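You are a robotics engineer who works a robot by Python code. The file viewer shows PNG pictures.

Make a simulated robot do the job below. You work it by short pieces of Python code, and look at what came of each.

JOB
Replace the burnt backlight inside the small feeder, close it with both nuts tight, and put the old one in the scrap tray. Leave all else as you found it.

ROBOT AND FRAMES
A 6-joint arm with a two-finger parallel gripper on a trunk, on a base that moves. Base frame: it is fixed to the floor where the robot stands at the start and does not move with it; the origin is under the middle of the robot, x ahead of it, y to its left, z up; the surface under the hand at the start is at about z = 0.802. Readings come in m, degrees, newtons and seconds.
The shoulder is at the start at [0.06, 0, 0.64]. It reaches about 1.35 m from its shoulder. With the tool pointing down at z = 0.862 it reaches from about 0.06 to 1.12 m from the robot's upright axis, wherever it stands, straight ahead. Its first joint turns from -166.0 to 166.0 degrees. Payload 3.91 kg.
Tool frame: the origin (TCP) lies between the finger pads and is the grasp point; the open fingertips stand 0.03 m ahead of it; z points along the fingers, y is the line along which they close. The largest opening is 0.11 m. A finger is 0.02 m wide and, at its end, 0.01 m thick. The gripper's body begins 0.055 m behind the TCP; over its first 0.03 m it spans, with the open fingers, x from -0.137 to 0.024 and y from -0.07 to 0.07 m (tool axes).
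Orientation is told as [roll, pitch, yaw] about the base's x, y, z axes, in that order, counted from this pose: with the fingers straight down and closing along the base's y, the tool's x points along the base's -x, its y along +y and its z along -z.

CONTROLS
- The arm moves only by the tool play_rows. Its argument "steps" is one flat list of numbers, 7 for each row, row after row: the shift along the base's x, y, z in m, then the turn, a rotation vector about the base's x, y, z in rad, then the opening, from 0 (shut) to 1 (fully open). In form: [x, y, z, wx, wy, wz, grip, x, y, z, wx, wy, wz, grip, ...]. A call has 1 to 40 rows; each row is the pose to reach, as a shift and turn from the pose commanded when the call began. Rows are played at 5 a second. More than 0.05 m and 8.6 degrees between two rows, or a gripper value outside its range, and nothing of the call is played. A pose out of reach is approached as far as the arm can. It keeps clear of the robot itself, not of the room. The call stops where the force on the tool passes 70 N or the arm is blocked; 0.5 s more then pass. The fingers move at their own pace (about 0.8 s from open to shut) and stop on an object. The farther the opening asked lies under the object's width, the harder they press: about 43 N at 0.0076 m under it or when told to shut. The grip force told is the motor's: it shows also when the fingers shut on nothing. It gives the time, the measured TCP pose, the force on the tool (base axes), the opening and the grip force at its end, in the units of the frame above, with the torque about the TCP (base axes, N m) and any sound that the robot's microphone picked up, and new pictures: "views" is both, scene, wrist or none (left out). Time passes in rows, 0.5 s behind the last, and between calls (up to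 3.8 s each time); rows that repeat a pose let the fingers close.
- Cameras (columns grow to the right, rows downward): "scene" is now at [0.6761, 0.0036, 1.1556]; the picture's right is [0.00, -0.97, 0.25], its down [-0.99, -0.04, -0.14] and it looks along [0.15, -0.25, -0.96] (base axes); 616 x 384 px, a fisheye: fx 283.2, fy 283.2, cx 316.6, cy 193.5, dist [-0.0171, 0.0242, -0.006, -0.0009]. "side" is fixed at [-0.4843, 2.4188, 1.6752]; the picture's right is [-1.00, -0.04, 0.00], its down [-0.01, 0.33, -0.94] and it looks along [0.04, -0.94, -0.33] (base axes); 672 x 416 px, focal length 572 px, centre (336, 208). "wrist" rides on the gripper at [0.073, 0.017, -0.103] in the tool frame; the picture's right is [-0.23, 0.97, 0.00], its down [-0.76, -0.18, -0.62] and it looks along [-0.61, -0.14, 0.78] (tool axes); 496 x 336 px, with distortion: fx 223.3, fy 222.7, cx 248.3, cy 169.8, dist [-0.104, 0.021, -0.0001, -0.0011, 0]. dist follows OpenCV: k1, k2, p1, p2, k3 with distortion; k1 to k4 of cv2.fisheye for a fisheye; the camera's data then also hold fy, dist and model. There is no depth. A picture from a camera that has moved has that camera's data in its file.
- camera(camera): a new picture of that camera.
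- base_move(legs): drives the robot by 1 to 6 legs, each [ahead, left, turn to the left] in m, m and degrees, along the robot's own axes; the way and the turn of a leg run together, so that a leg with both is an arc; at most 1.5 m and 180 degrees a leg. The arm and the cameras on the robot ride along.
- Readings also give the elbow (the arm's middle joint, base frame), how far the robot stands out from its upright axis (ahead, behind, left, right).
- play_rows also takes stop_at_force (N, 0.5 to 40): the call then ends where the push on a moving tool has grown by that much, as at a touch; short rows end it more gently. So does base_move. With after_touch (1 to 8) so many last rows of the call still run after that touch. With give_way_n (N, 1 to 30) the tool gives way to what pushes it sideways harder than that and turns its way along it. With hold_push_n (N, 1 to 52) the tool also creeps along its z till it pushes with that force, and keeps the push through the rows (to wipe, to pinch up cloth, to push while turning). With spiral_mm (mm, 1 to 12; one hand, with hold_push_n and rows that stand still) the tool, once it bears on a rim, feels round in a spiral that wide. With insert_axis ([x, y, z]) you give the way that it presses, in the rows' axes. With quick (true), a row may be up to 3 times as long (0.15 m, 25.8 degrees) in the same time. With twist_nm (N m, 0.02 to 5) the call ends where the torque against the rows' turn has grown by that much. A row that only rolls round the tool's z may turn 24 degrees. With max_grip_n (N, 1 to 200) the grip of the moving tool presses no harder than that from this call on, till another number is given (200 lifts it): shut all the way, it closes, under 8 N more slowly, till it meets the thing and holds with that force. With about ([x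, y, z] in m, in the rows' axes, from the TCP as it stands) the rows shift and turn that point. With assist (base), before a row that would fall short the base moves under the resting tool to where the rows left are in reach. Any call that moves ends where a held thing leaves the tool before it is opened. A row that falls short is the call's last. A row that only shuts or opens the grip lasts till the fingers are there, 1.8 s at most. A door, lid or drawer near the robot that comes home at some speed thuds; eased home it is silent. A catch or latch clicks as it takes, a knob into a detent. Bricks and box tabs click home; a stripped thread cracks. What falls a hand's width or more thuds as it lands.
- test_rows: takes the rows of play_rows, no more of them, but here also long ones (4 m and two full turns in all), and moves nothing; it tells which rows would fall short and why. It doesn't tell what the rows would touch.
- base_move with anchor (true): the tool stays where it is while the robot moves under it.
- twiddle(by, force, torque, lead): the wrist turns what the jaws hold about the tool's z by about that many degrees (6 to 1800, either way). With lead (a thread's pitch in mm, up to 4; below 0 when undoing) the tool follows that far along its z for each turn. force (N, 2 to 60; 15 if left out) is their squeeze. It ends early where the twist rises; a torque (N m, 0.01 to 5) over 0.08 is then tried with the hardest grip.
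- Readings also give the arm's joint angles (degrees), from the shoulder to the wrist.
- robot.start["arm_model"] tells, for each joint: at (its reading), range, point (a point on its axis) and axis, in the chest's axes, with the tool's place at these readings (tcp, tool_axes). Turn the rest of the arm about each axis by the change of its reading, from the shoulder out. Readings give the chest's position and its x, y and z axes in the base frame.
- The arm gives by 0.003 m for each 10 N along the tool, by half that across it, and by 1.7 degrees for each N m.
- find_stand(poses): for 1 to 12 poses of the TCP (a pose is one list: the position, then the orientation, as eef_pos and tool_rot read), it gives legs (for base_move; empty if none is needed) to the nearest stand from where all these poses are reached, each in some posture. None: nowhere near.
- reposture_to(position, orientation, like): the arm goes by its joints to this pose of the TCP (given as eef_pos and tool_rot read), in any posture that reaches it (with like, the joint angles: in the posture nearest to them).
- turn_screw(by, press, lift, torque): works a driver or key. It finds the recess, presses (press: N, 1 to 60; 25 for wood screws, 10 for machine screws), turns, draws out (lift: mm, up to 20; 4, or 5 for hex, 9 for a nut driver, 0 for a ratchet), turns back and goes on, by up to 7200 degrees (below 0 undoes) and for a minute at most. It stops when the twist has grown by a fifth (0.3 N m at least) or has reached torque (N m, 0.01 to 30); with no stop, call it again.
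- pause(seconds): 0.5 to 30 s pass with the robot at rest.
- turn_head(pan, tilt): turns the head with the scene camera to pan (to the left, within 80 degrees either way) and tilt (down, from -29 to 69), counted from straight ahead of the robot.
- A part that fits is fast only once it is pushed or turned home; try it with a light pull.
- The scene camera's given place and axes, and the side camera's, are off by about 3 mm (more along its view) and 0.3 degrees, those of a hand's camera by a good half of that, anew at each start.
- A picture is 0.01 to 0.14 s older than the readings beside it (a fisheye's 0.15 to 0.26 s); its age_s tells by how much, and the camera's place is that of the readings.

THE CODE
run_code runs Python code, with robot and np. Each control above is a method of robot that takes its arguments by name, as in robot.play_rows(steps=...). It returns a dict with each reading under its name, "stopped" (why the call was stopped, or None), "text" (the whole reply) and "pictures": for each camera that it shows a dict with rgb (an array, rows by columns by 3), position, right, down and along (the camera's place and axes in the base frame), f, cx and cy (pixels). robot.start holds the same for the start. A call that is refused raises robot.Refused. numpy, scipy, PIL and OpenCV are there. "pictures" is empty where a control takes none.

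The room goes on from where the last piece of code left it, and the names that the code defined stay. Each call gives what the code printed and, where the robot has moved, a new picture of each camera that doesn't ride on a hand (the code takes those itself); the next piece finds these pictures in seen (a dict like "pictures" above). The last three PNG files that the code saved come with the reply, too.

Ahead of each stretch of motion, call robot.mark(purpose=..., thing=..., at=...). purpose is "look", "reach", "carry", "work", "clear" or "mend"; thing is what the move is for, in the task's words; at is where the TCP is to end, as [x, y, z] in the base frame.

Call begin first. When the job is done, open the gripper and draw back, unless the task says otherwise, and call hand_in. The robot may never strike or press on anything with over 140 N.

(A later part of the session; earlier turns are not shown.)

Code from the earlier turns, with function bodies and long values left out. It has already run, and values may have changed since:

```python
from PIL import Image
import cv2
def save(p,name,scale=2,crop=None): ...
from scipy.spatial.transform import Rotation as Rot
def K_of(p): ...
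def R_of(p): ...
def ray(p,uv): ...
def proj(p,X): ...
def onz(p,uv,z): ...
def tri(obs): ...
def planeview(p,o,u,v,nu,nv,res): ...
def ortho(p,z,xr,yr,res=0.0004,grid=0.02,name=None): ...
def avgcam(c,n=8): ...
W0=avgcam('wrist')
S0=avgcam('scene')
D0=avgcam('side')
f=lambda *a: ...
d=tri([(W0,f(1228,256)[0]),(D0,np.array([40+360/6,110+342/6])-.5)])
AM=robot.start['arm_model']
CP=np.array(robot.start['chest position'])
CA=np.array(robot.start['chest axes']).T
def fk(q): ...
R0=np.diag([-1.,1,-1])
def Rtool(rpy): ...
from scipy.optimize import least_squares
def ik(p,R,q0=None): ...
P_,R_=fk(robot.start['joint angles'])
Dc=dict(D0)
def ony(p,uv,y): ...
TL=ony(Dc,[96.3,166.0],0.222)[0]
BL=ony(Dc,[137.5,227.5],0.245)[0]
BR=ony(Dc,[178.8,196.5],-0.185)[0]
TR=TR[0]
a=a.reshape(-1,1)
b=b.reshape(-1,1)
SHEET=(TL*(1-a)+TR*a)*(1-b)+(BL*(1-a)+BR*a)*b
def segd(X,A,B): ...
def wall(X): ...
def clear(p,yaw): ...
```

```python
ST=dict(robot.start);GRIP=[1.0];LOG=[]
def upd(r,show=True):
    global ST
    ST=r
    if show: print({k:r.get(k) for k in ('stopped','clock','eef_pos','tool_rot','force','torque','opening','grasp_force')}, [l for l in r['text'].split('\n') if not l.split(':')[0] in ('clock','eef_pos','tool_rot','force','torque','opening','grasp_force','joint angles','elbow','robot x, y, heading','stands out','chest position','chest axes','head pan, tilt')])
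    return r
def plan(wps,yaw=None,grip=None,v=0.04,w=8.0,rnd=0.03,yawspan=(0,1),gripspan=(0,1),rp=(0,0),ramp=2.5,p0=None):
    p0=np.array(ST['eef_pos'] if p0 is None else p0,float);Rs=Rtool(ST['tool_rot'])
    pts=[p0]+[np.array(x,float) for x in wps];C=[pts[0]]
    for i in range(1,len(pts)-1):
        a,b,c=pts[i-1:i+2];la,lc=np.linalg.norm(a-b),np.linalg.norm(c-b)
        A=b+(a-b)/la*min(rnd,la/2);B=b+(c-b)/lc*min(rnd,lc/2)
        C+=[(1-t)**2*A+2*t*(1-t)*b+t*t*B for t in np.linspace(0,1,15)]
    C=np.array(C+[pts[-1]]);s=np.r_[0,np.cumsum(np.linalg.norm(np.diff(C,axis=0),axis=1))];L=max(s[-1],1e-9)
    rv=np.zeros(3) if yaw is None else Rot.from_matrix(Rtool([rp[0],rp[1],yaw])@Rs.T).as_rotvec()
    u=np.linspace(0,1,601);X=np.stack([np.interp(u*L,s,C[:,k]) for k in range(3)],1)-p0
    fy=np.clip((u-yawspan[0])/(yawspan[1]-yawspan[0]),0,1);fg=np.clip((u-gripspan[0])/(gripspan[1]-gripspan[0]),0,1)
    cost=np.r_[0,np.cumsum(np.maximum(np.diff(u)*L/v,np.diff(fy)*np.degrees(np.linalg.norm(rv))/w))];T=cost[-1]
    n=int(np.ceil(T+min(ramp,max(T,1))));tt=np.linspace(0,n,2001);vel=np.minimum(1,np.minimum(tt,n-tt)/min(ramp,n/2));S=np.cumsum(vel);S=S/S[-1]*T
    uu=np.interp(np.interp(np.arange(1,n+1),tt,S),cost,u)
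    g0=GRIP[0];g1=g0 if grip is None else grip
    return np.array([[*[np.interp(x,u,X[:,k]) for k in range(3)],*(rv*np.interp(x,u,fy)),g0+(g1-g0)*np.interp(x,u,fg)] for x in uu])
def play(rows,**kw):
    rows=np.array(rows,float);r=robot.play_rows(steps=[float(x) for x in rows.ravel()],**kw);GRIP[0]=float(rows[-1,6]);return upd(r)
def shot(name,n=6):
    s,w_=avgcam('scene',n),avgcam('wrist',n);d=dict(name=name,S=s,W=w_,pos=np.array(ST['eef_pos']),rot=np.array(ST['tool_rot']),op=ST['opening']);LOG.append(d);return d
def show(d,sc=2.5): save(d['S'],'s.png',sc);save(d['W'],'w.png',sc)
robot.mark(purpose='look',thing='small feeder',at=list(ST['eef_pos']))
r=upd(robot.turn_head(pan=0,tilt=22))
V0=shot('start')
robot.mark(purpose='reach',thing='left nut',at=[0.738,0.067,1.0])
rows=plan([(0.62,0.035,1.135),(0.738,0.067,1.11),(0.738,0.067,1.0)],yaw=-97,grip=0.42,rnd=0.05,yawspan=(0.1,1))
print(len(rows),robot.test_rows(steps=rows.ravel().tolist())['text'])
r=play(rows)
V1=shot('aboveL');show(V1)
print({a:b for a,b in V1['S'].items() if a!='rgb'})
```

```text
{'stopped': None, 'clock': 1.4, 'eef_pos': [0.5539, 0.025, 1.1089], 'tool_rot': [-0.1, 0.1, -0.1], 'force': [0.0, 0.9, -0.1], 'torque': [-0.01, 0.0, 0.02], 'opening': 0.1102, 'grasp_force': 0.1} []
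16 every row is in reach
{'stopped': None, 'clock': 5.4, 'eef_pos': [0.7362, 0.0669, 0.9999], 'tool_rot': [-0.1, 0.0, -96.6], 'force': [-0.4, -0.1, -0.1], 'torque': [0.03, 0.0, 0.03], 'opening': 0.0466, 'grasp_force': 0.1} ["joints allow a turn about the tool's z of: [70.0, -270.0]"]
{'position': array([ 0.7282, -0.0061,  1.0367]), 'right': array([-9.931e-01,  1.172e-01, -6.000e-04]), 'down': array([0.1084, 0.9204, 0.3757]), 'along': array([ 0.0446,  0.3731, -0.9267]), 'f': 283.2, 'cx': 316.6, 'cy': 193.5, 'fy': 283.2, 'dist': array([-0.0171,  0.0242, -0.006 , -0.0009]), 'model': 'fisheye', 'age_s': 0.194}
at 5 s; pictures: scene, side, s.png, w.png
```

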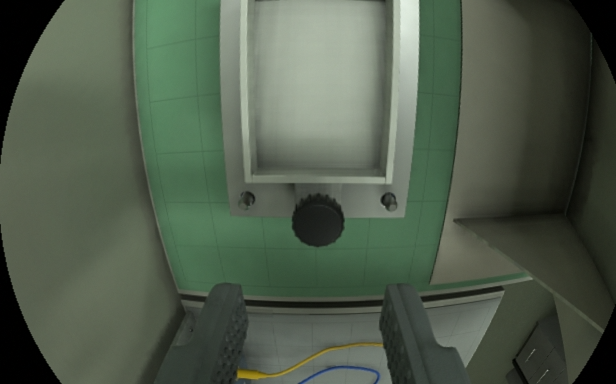

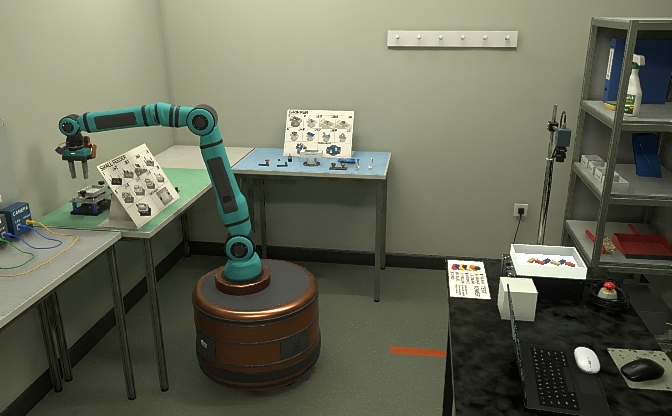

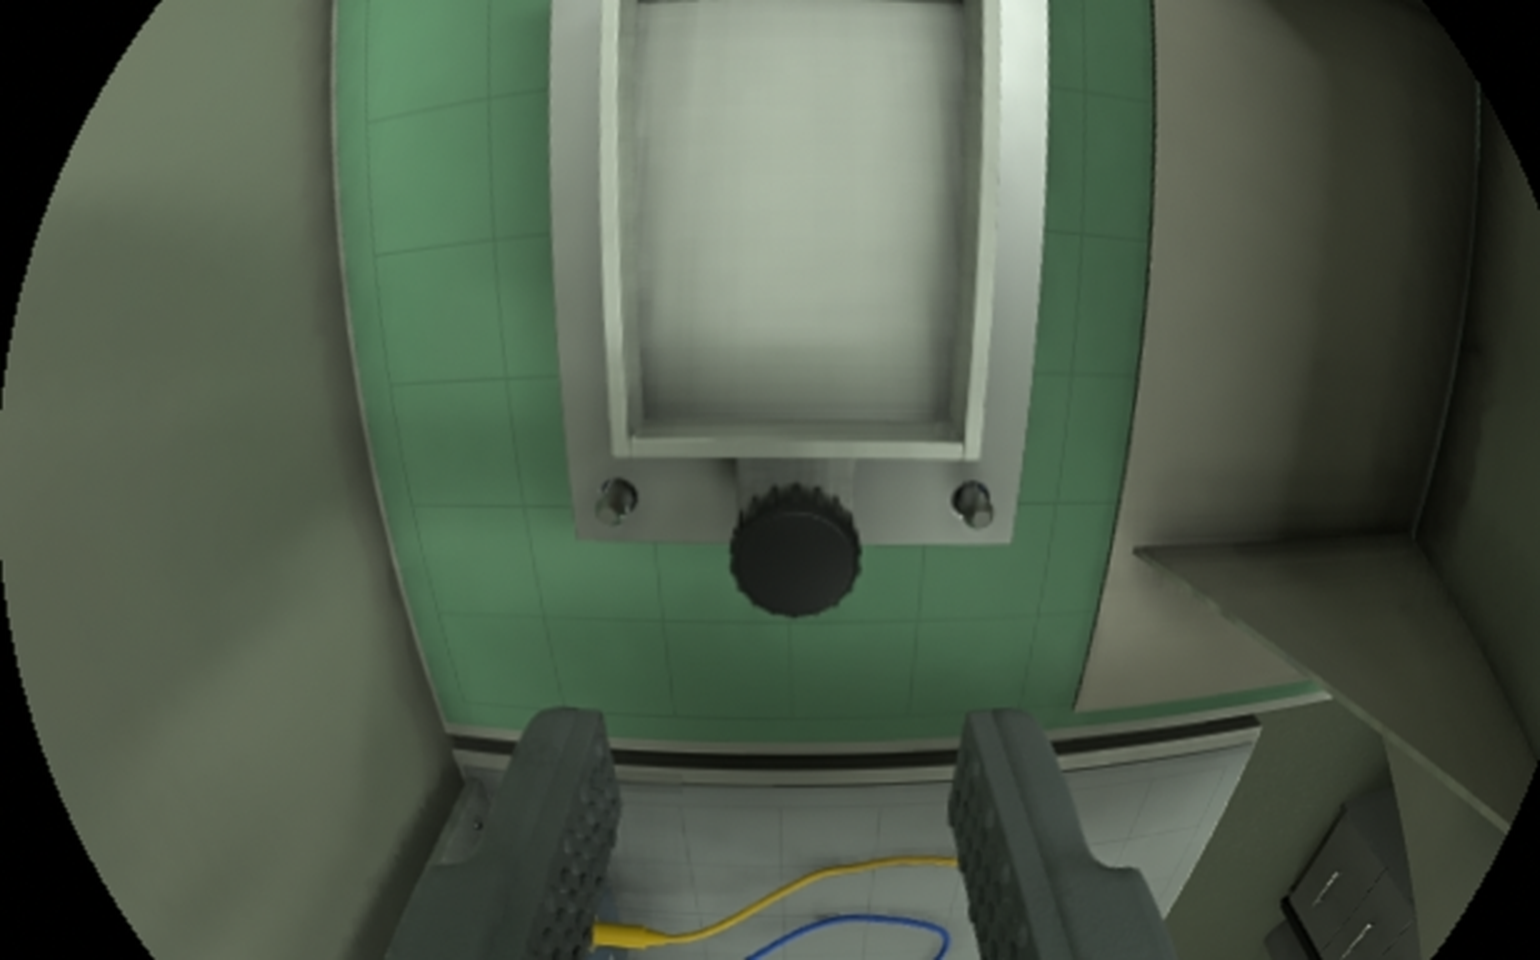

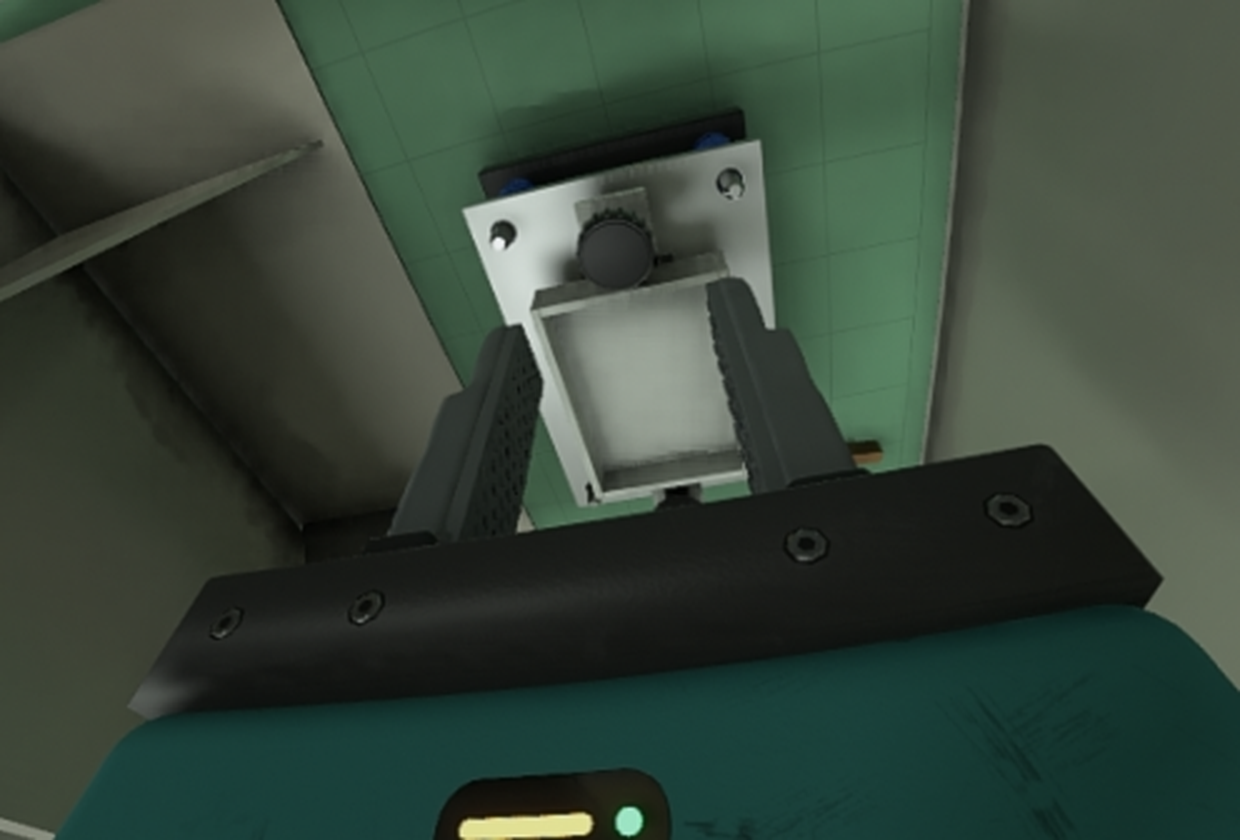

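```python
def zoom(p,box,sc,name=None,pts=None,gamma=1.0,lines=None):
    im=p['rgb'][box[1]:box[3],box[0]:box[2]].astype(float)/255
    im=(im**gamma*255).astype(np.uint8)
    im=cv2.resize(im,None,fx=sc,fy=sc,interpolation=cv2.INTER_CUBIC)
    tp=lambda X:(proj(p,X)+.5-np.array(box[:2]))*sc-.5
    if pts is not None:
        for u in tp(pts): cv2.circle(im,tuple(int(round(x*16)) for x in u),32,(255,0,0),-1,cv2.LINE_AA,4)
    for L in (lines or []):
        cv2.polylines(im,[np.round(tp(L)*16).astype(np.int32)],False,(255,0,255),1,cv2.LINE_AA,4)
    if name: Image.fromarray(im).save(name)
    return im
def un(box,sc,*a): return (np.array(a,float).reshape(-1,2)+.5)/sc-.5+np.array(box[:2])
zoom(V1['S'],(210,150,430,330),6,'a.png',gamma=0.65)
zoom(V1['W'],(170,30,330,220),6,'b.png',gamma=0.65)
save(V0['S'],'c.png',2.5)
```

```text
at 5 s; pictures: a.png, b.png, c.png
```

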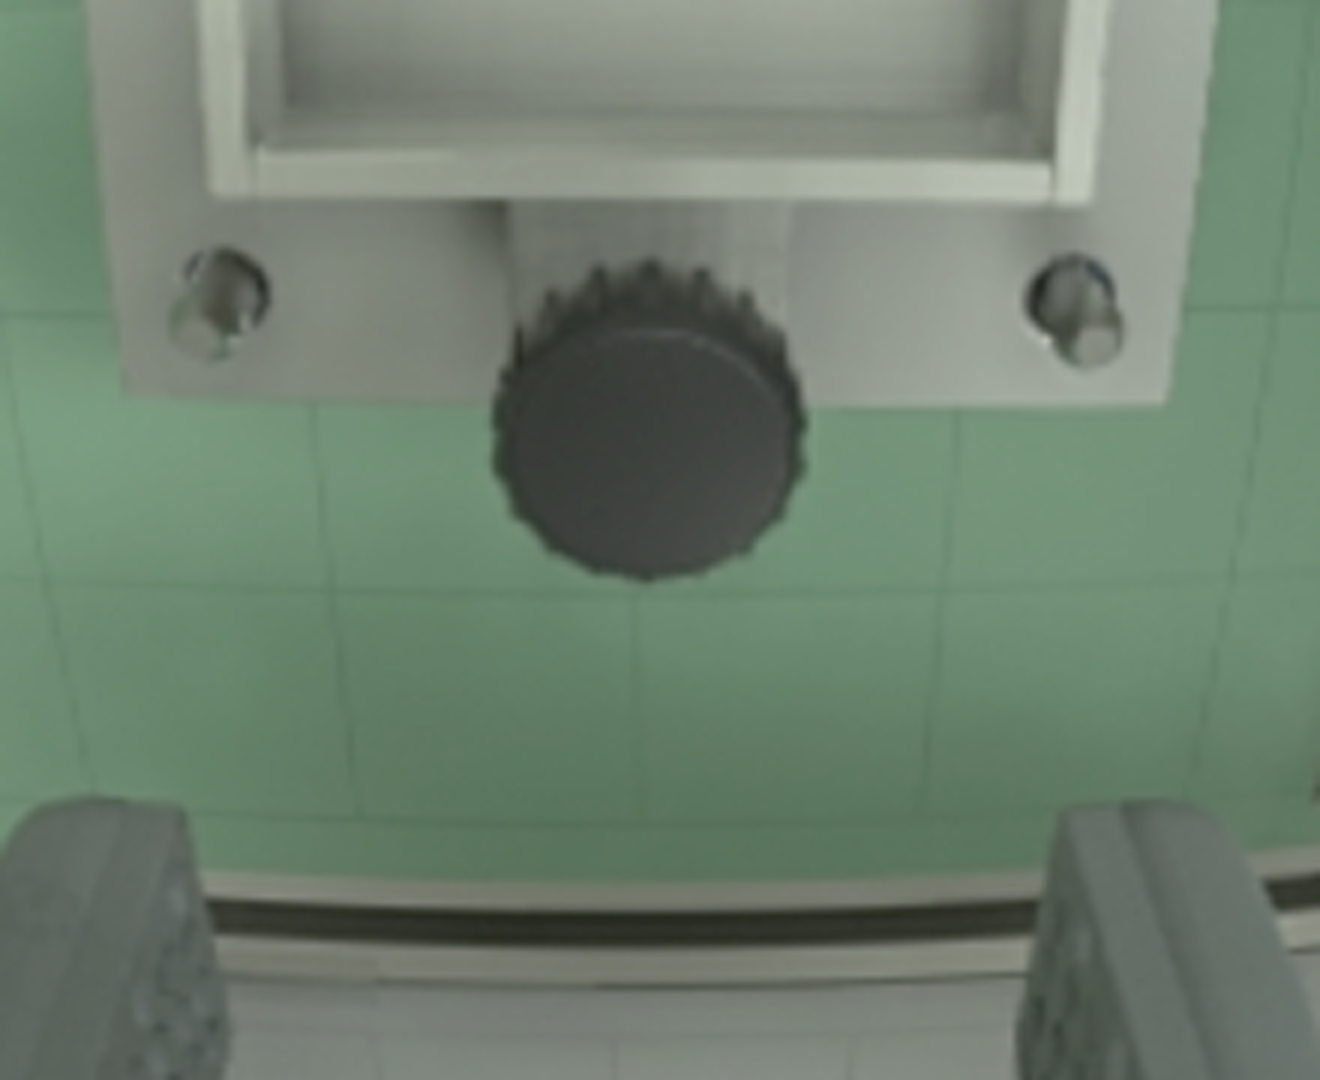

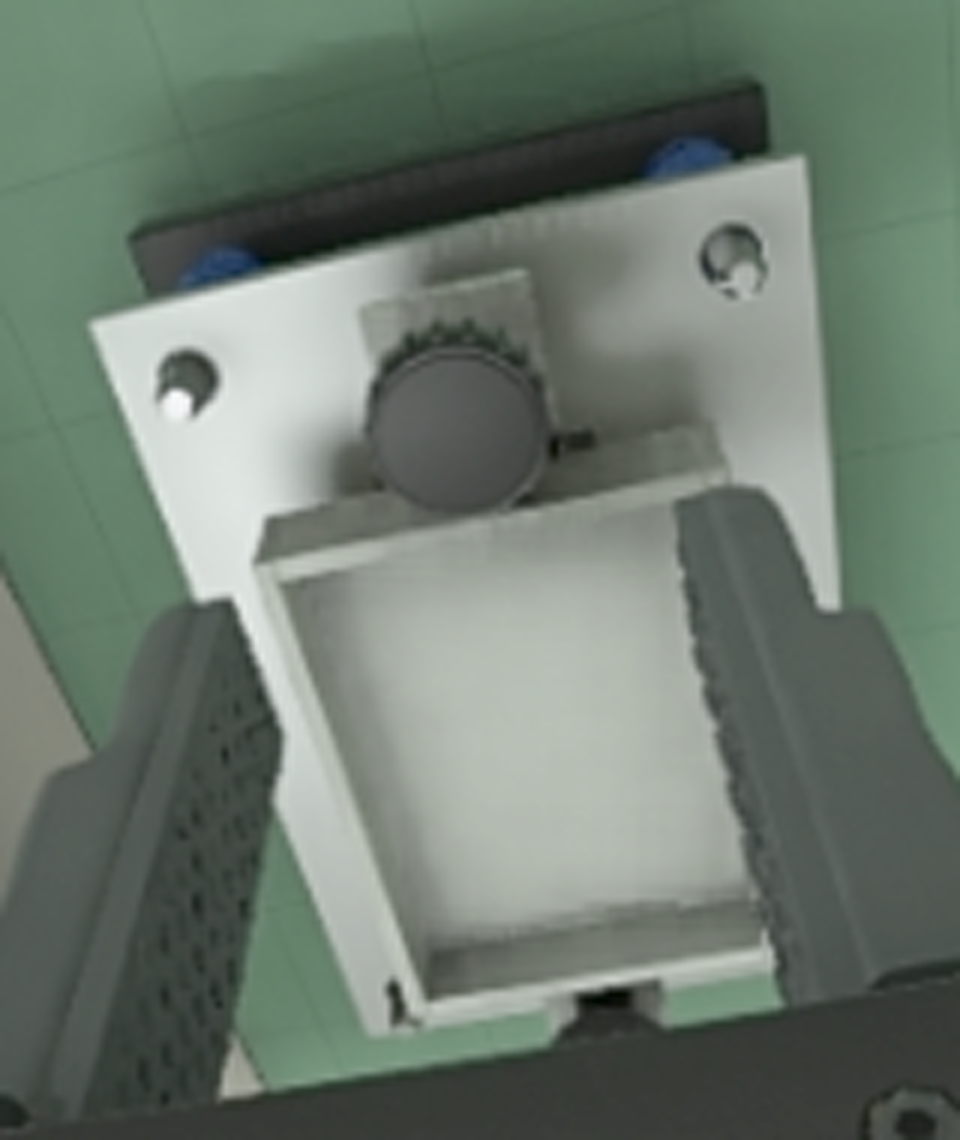

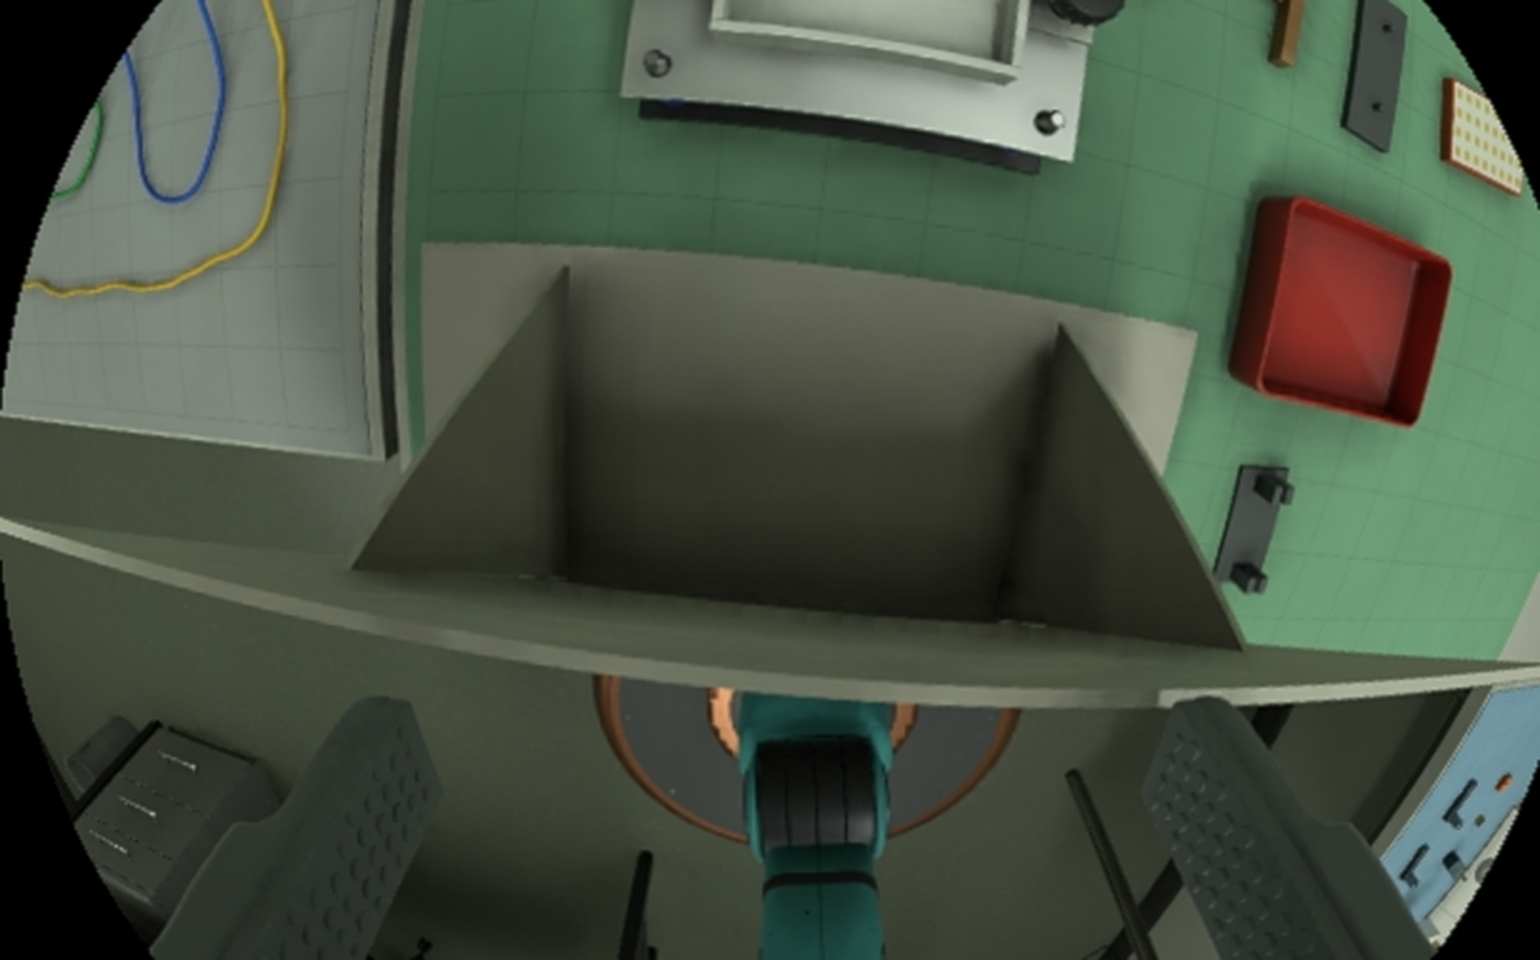

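```python
OBS=[]  # (view id, cam 'S'/'W', picture, name, uv)
def add(vid,cam,p,box,sc,**kw):
    for k,v in kw.items(): OBS.append((vid,cam,p,k,un(box,sc,*v)[0]))
add('V1','S',V1['S'],(210,150),6,dFL=(122,393),dNL=(1167,405),tFL=(212,194),tNL=(1092,206),iNL=(1055,163),nL=(649,452),pFL=(201,335),pNL=(1095,343),hFL=(228,290),hNL=(1071,297))
add('V1','W',V1['W'],(170,30),6,dNL=(91,324),dFL=(805,158),tNL=(256,565),tFL=(728,468),iNL=(282,582),iNR=(426,1001),nL=(459,430),pNL=(176,404),pFL=(745,279),hNL=(188,378),hFL=(732,254),dNR=(368,1036))
add('V0','S',S0,(0,0),2.5,dFL=(467,294),dNL=(405,571),dNR=(832,636),dFR=(862,366),tFL=(524,324),tFR=(797,372),tNL=(483,526),tNR=(772,570),nL=(448,407),nR=(840,473),pNR=(813,601),sL=(224,661),sR=(978,755),iNL=(494,519),iNR=(765,561))
add('V0','S',V0['S'],(0,0),2.5,dNL=(622,96),dNR=(1073,161),tNL=(710,25),tNR=(1019,69),pNR=(1057,118),sL=(422,242),sR=(1197,331))
add('V1','S',V1['S'],(0,0),2.5,sL=(1076,710))
add('V0','W',W0,(0,0),2.5,nL=(739,424),nR=(529,441),tFL=(710,463),tFR=(567,473),tNL=(710,374),tNR=(548,389))
FOBS=[]
def addf(V,cam,box,sc,L):
    for (sx,sy),uv in L: FOBS.append((V,cam,sx,sy,un(box,sc,*uv)[0]))
addf(V1,'S',(210,150),6,[((-1,1),(185,808)),((-1,-1),(1065,807)),((1,1),(231,1030)),((1,-1),(1017,1030))])
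addf(V0,'S',(0,0),2.5,[((-1,1),(408,702)),((-1,-1),(1177,702)),((1,1),(442,792)),((1,-1),(1143,792))])
addf(V1,'W',(170,30),6,[((1,-1),(231,598)),((1,1),(678,502)),((-1,-1),(283,735))])
addf(V0,'W',(0,0),2.5,[((1,-1),(412,350)),((-1,-1),(440,402)),((1,1),(834,258)),((-1,1),(834,327))])
CAL={'S':np.zeros(6),'W':np.zeros(6)}
def corr(p,c,dv=None):
    q=dict(p);R=R_of(p);U,_,Vt=np.linalg.svd(R);R=U@Vt;q['position']=p['position']+R@c[:3];R=R@Rot.from_rotvec(c[3:]).as_matrix()
    if dv is not None: q['position']=q['position']+dv[:3];R=Rot.from_rotvec(dv[3:]).as_matrix()@R
    q['right'],q['down'],q['along']=R.T;return q
def C(p): return corr(p,CAL['S' if p['model']=='fisheye' else 'W'])
def ba(verbose=True):
    global PT,FP
    names=sorted({o[3] for o in OBS if sum(x[3]==o[3] for x in OBS)>1});vids=sorted({o[0] for o in OBS})
    X0=np.array([tri([(o[2],o[4]) for o in OBS if o[3]==n])[0] for n in names]);nv=len(vids)
    def res(x):
        c={'S':x[:6],'W':x[6:12]};fp=x[12:15];dv=x[15:15+6*nv].reshape(-1,6);X=x[15+6*nv:].reshape(-1,3);r=[];cache={}
        for vid,cam,p,n,uv in OBS:
            if n in names:
                if id(p) not in cache: cache[id(p)]=corr(p,c[cam],dv[vids.index(vid)])
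                r+=list((proj(cache[id(p)],X[names.index(n)])[0]-uv)/0.4)
        for V,cam,sx,sy,uv in FOBS:
            Y=V['pos']+Rtool(V['rot'])@[sx*fp[0],sy*(V['op']/2+fp[1]),fp[2]];r+=list((proj(corr(V[cam],c[cam]),Y)[0]-uv)/0.8)
        r+=list(x[:6]/[.003,.003,.004,.005,.005,.005])+list(x[6:12]/[.0017,.0017,.0025,.003,.003,.003])+list((dv/[.0005,.0005,.0005,.0015,.0015,.0015]).ravel())
        return np.array(r)
    s=least_squares(res,np.r_[np.zeros(12),0.008,0,0.03,np.zeros(6*nv),X0.ravel()],loss='soft_l1',x_scale=1e-3)
    x=s.x;CAL['S'],CAL['W']=x[:6],x[6:12];FP=x[12:15];PT=dict(zip(names,x[15+6*nv:].reshape(-1,3)))
    if verbose:
        print('S',x[:6].round(4),'W',x[6:12].round(4),'finger',FP.round(4),'rms',np.sqrt(np.mean(s.fun**2)),'max',np.abs(s.fun).max());print(x[15:15+6*nv].reshape(-1,6).round(4))
        for k,v in PT.items(): print(k,v.round(4))
np.set_printoptions(suppress=True,precision=4,linewidth=160)
ba()
```

```text
S [ 0.0021  0.003  -0.003  -0.002  -0.0044  0.0028] W [-0.0009  0.0006  0.0028 -0.     -0.0017  0.0031] finger [0.0095 0.0013 0.0304] rms 1.0562404197310498 max 4.683158974274697
[[-0.0002  0.0002  0.0002 -0.0002  0.0004 -0.0003]
 [ 0.0002 -0.0002 -0.0002 -0.0008 -0.0007  0.0018]]
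dFL [0.7993 0.0761 0.8639]
dNL [0.6755 0.092  0.8647]
dNR [ 0.6517 -0.0908  0.8648]
hFL [0.7839 0.0647 0.8633]
hNL [0.687  0.0769 0.8638]
iNL [0.6959 0.0481 0.8972]
iNR [ 0.6831 -0.0539  0.8973]
nL [0.735  0.0669 0.9079]
nR [ 0.7165 -0.0812  0.9057]
pFL [0.7837 0.0643 0.8769]
pNL [0.6873 0.0768 0.8768]
pNR [ 0.6675 -0.0792  0.8753]
sL [0.6221 0.22   0.8029]
sR [ 0.5736 -0.1995  0.8011]
tFL [0.7724 0.0422 0.8969]
tFR [ 0.757  -0.0656  0.901 ]
tNL [0.6932 0.0521 0.8986]
tNR [ 0.6799 -0.0555  0.9008]
at 5 s; pictures: none, as the robot has not moved
```

```python
robot.mark(purpose='reach',thing='left nut',at=[0.735,0.0669,0.93])
r=play(plan([(0.735,0.0669,0.945)],yaw=-97,grip=0.36,v=0.025))
V2=shot('nearL')
zoom(V2['S'],(170,160,470,384),5,'a.png',gamma=0.65)
zoom(V2['W'],(140,20,350,200),6,'b.png',gamma=0.65)
```

```text
{'stopped': None, 'clock': 6.8, 'eef_pos': [0.7344, 0.0675, 0.9454], 'tool_rot': [-0.1, 0.0, -97.1], 'force': [0.4, 0.1, -0.1], 'torque': [0.01, 0.0, 0.02], 'opening': 0.0399, 'grasp_force': 0.1} ["joints allow a turn about the tool's z of: [70.0, -270.0]"]
at 7 s; pictures: scene, side, a.png, b.png
```

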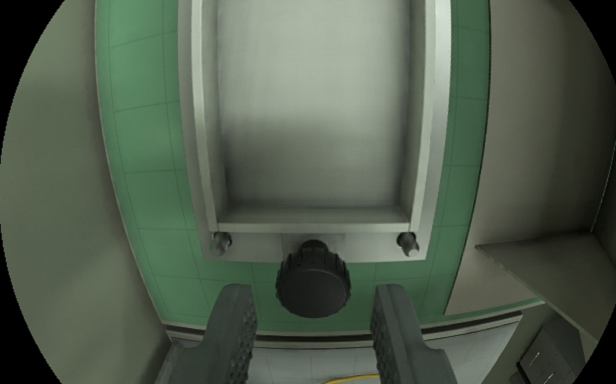

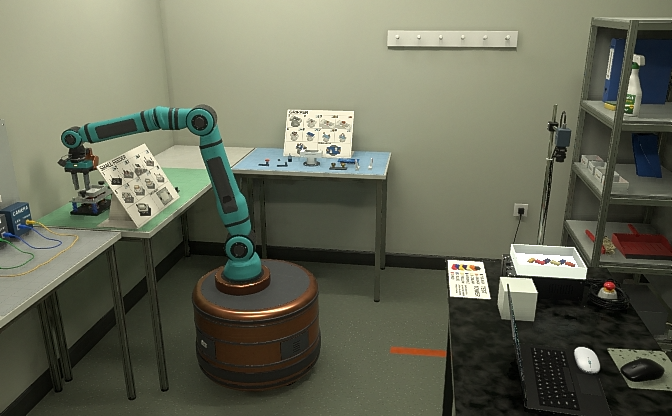

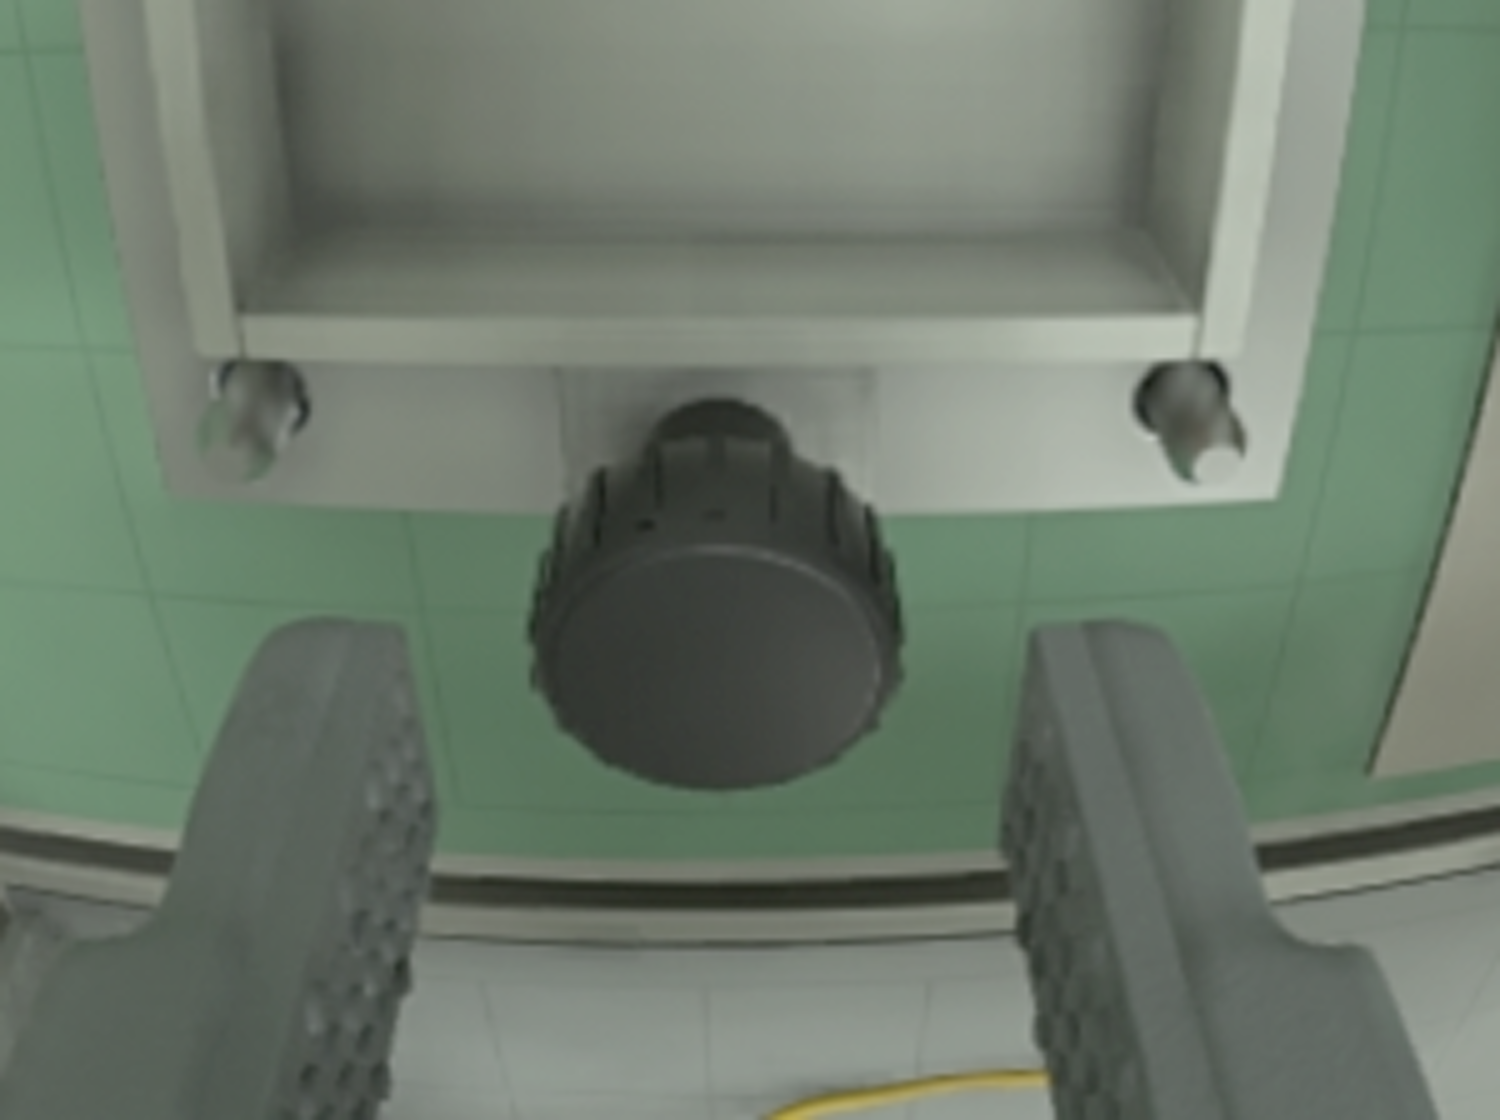

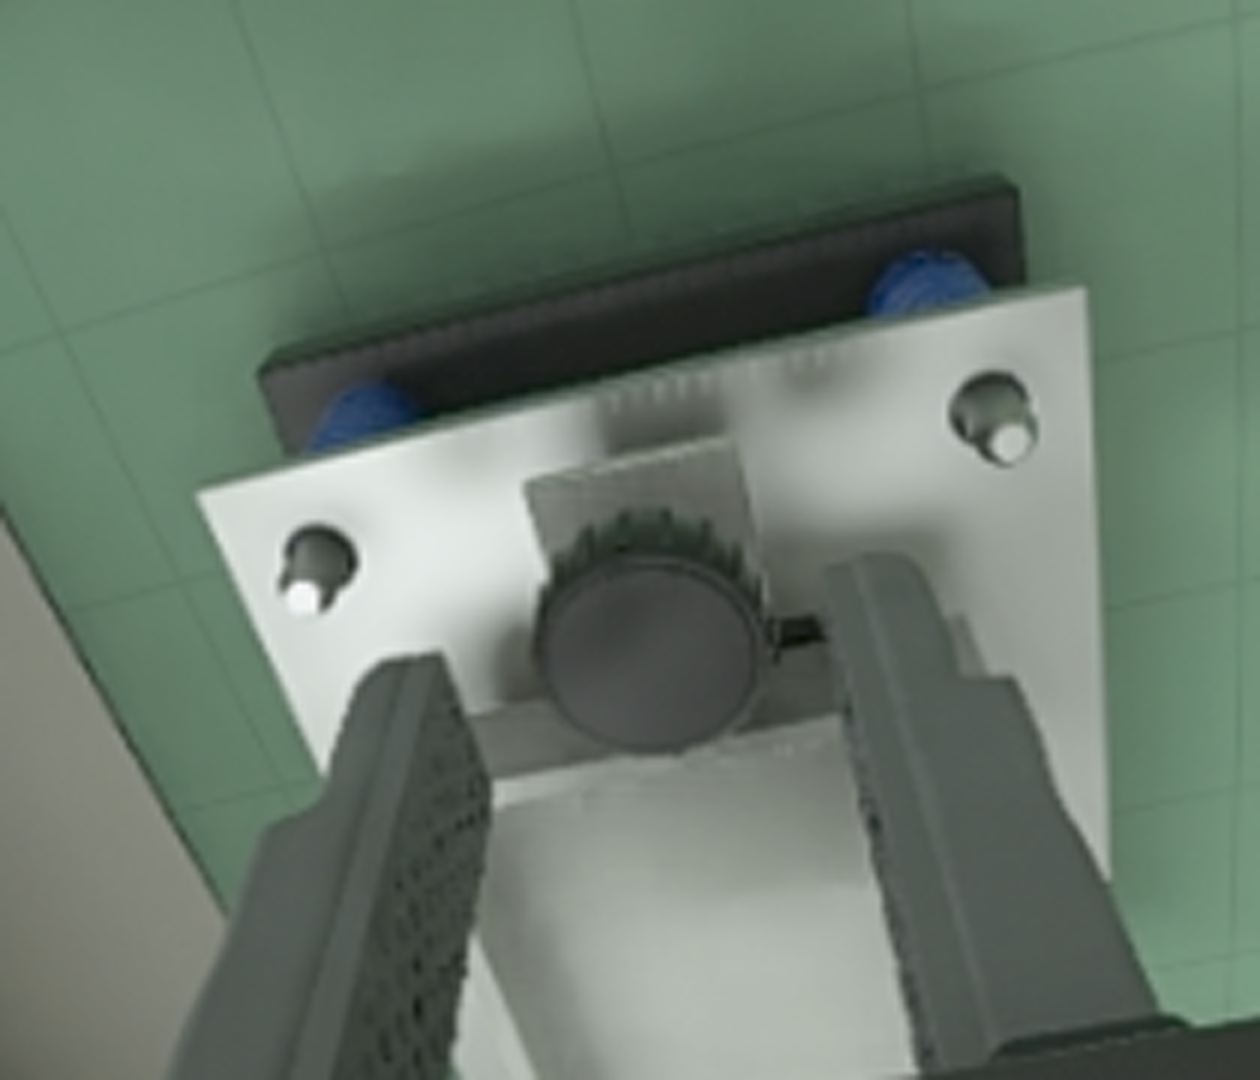

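```python
add('V2','S',V2['S'],(170,160),5,dFL=(168,496),dNL=(1277,497),tFL=(199,356),tNL=(1240,358),iNL=(1199,315),pFL=(232,459),pNL=(1219,463))
add('V2','W',V2['W'],(140,20),6,dNL=(196,495),dFL=(1085,289),pNL=(303,596),pFL=(1010,443),hNL=(320,558),hFL=(991,410))
addf(V2,'S',(170,160),5,[((-1,1),(405,627)),((-1,-1),(1036,627)),((1,1),(438,820)),((1,-1),(1001,820))])
addf(V2,'W',(140,20),6,[((1,-1),(442,652)),((1,1),(826,566)),((-1,-1),(492,785))])
OBS[:]=[o for o in OBS if not (o[2] is W0 and o[3] in('tNL','tNR','tFR'))]
ba()
def circ(obs,x0):
    def res(x):
        return np.concatenate([np.linalg.norm(onz(C(p),uv,x[2])[:,:2]-x[:2],axis=1)-x[3] for p,uv in obs])*1e3
    s=least_squares(res,x0,x_scale=1e-3);return s.x,np.abs(s.fun).max()
print(circ([(V2['S'],un((170,160),5,716,548,552,665,881,665,620,574,815,574)),(V2['W'],un((140,20),6,645,567,543,660,758,650,660,750))],[.735,.067,.907,.013]))
print('outer',circ([(V2['S'],un((170,160),5,716,790,535,675,900,675)),(V2['W'],un((140,20),6,535,660,767,650,660,755))],[.735,.067,.907,.013]))
def ring(c,r,z): t=np.linspace(0,2*np.pi,60);return np.c_[c[0]+r*np.cos(t),c[1]+r*np.sin(t),np.full(60,z)]
n=PT['nL']
zoom(C(V2['S']),(230,200,400,340),8,'a.png',gamma=0.6,lines=[ring(n,.013,n[2]),ring(n,.014,n[2]-.012),ring(n,.007,n[2]-.025)])
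```

```text
S [ 0.002   0.0032 -0.0031 -0.0028 -0.0037  0.0026] W [-0.0003  0.0001  0.0027 -0.0014 -0.0026  0.0036] finger [0.0096 0.0013 0.0303] rms 1.098458519029559 max 4.652445677107373
[[-0.0002  0.0003  0.0002  0.0003  0.0003 -0.0003]
 [-0.0001 -0.0002 -0.0006 -0.0007  0.0004  0.0003]
 [ 0.0004 -0.      0.0002  0.0001 -0.0014  0.0033]]
dFL [0.7989 0.0763 0.8645]
dNL [0.6752 0.0923 0.8644]
dNR [ 0.6514 -0.0906  0.8648]
hFL [0.7834 0.0646 0.8637]
hNL [0.6867 0.0771 0.8639]
iNL [0.6958 0.0483 0.8966]
iNR [ 0.6827 -0.0539  0.8969]
nL [0.7348 0.0671 0.9077]
nR [ 0.716  -0.0809  0.9063]
pFL [0.7831 0.0644 0.8768]
pNL [0.6869 0.077  0.8766]
pNR [ 0.6671 -0.0789  0.8762]
sL [0.6217 0.2202 0.803 ]
sR [ 0.5735 -0.1986  0.8027]
tFL [0.7721 0.0423 0.8969]
tNL [0.6927 0.0524 0.8972]
tNR [ 0.6794 -0.0548  0.9033]
(array([0.7341, 0.0669, 0.9093, 0.0121]), np.float64(0.7495548422731708))
outer (array([0.7341, 0.0671, 0.9081, 0.0135]), np.float64(0.5791941856257039))
at 7 s; pictures: a.png
```

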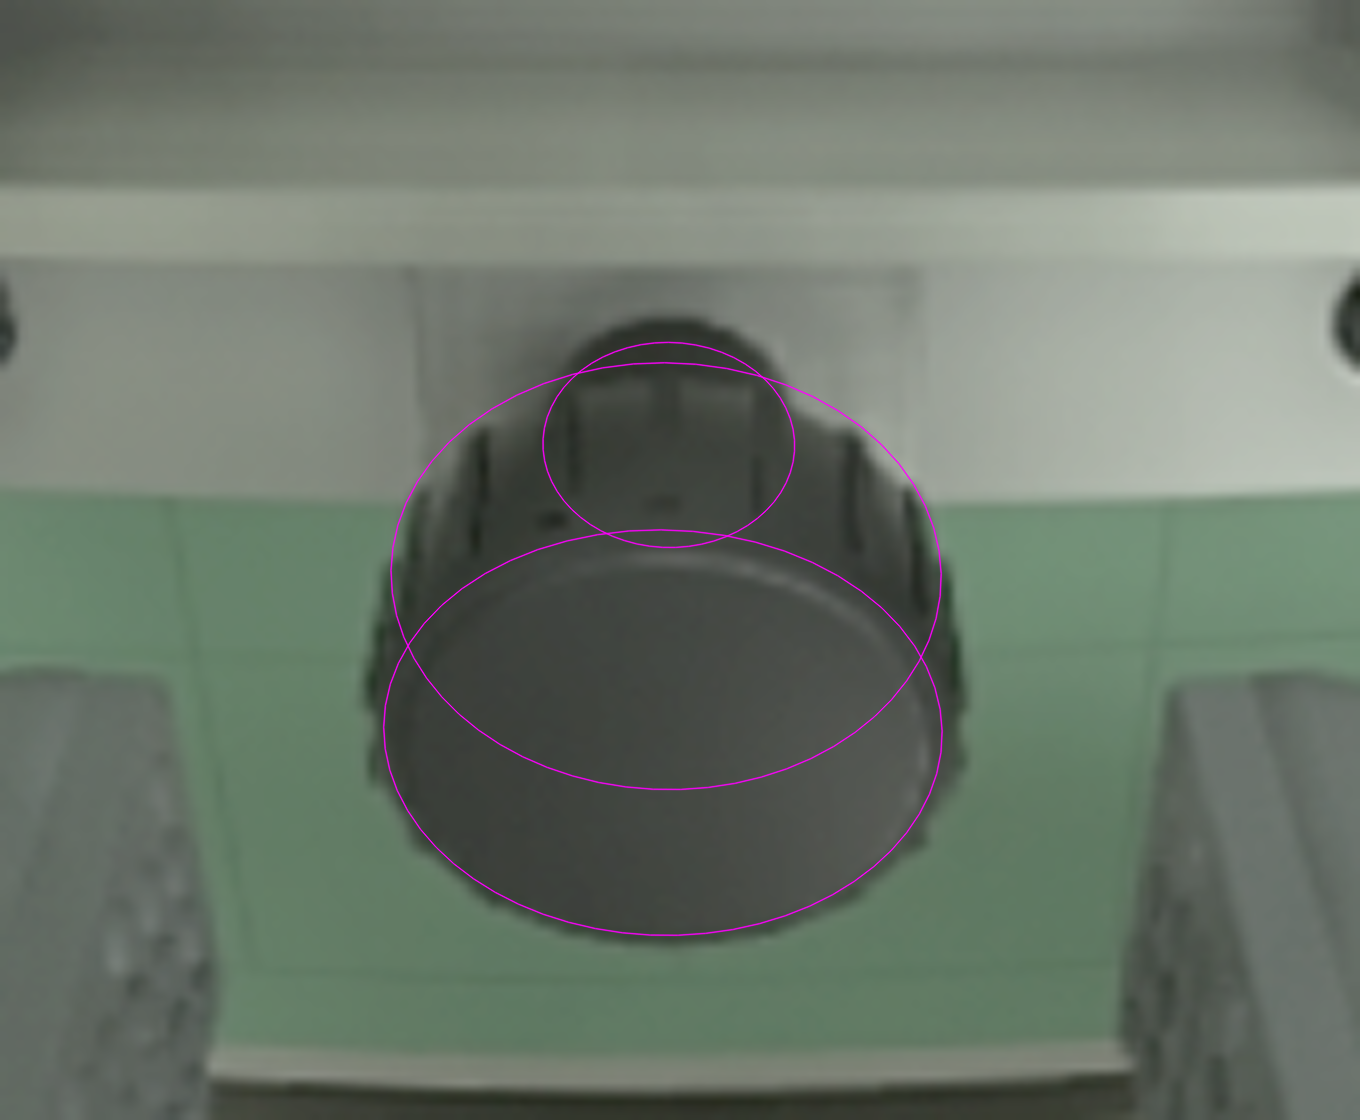

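```python
NL=np.array([0.7342,0.0670]);ZG=0.9296
r=play(plan([(*NL,ZG)],yaw=-97,v=0.012))
robot.mark(purpose='work',thing='left nut',at=[*NL,ZG+0.001])
r=upd(robot.twiddle(by=-360,force=25,torque=0.5,lead=-1.0));GRIP[0]=r['opening']/0.11
print(r['text'])
V3=shot('undoL1')
zoom(V3['S'],(170,160,470,384),4,'a.png',gamma=0.65)
zoom(V3['W'],(140,20,350,200),5,'b.png',gamma=0.65)
```

```text
{'stopped': None, 'clock': 7.8, 'eef_pos': [0.7345, 0.0667, 0.9293], 'tool_rot': [0.3, -0.1, -97.1], 'force': [0.7, -0.3, -0.1], 'torque': [0.04, -0.03, 0.0], 'opening': 0.0399, 'grasp_force': 0.1} ["joints allow a turn about the tool's z of: [70.0, -270.0]"]
{'stopped': None, 'clock': 26.5, 'eef_pos': [0.7346, 0.0683, 0.932], 'tool_rot': [-0.1, 0.3, 82.7], 'force': [-0.6, -0.4, 0.9], 'torque': [0.02, 0.01, 0.01], 'opening': 0.0405, 'grasp_force': 0.0} ['mean force: [0.22, -0.04, -0.43]', 'fingers rolled: -360.0', 'strokes: 3']
clock: 26.5
eef_pos: [0.7346, 0.0683, 0.932]
tool_rot: [-0.1, 0.3, 82.7]
force: [-0.6, -0.4, 0.9]
mean force: [0.22, -0.04, -0.43]
torque: [0.02, 0.01, 0.01]
opening: 0.0405
grasp_force: 0.0
joint angles: [-5.8, 8.2, 0.0, 95.0, -0.3, 76.5, -76.9]
elbow: [0.1919, 0.0165, 1.2186]
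robot x, y, heading: [-0.0002, -0.0019, 0.1]
stands out: [0.793, 0.305, 0.305, 0.305]
chest position: [0.0629, -0.0004, 0.639]
chest axes: [[1.0, 0.0, -0.0037], [0.0, 1.0, -0.0003], [0.0037, 0.0003, 1.0]]
head pan, tilt: [0.0, 22.1]
fingers rolled: -360.0
strokes: 3
at 26 s; pictures: scene, side, a.png, b.png
```

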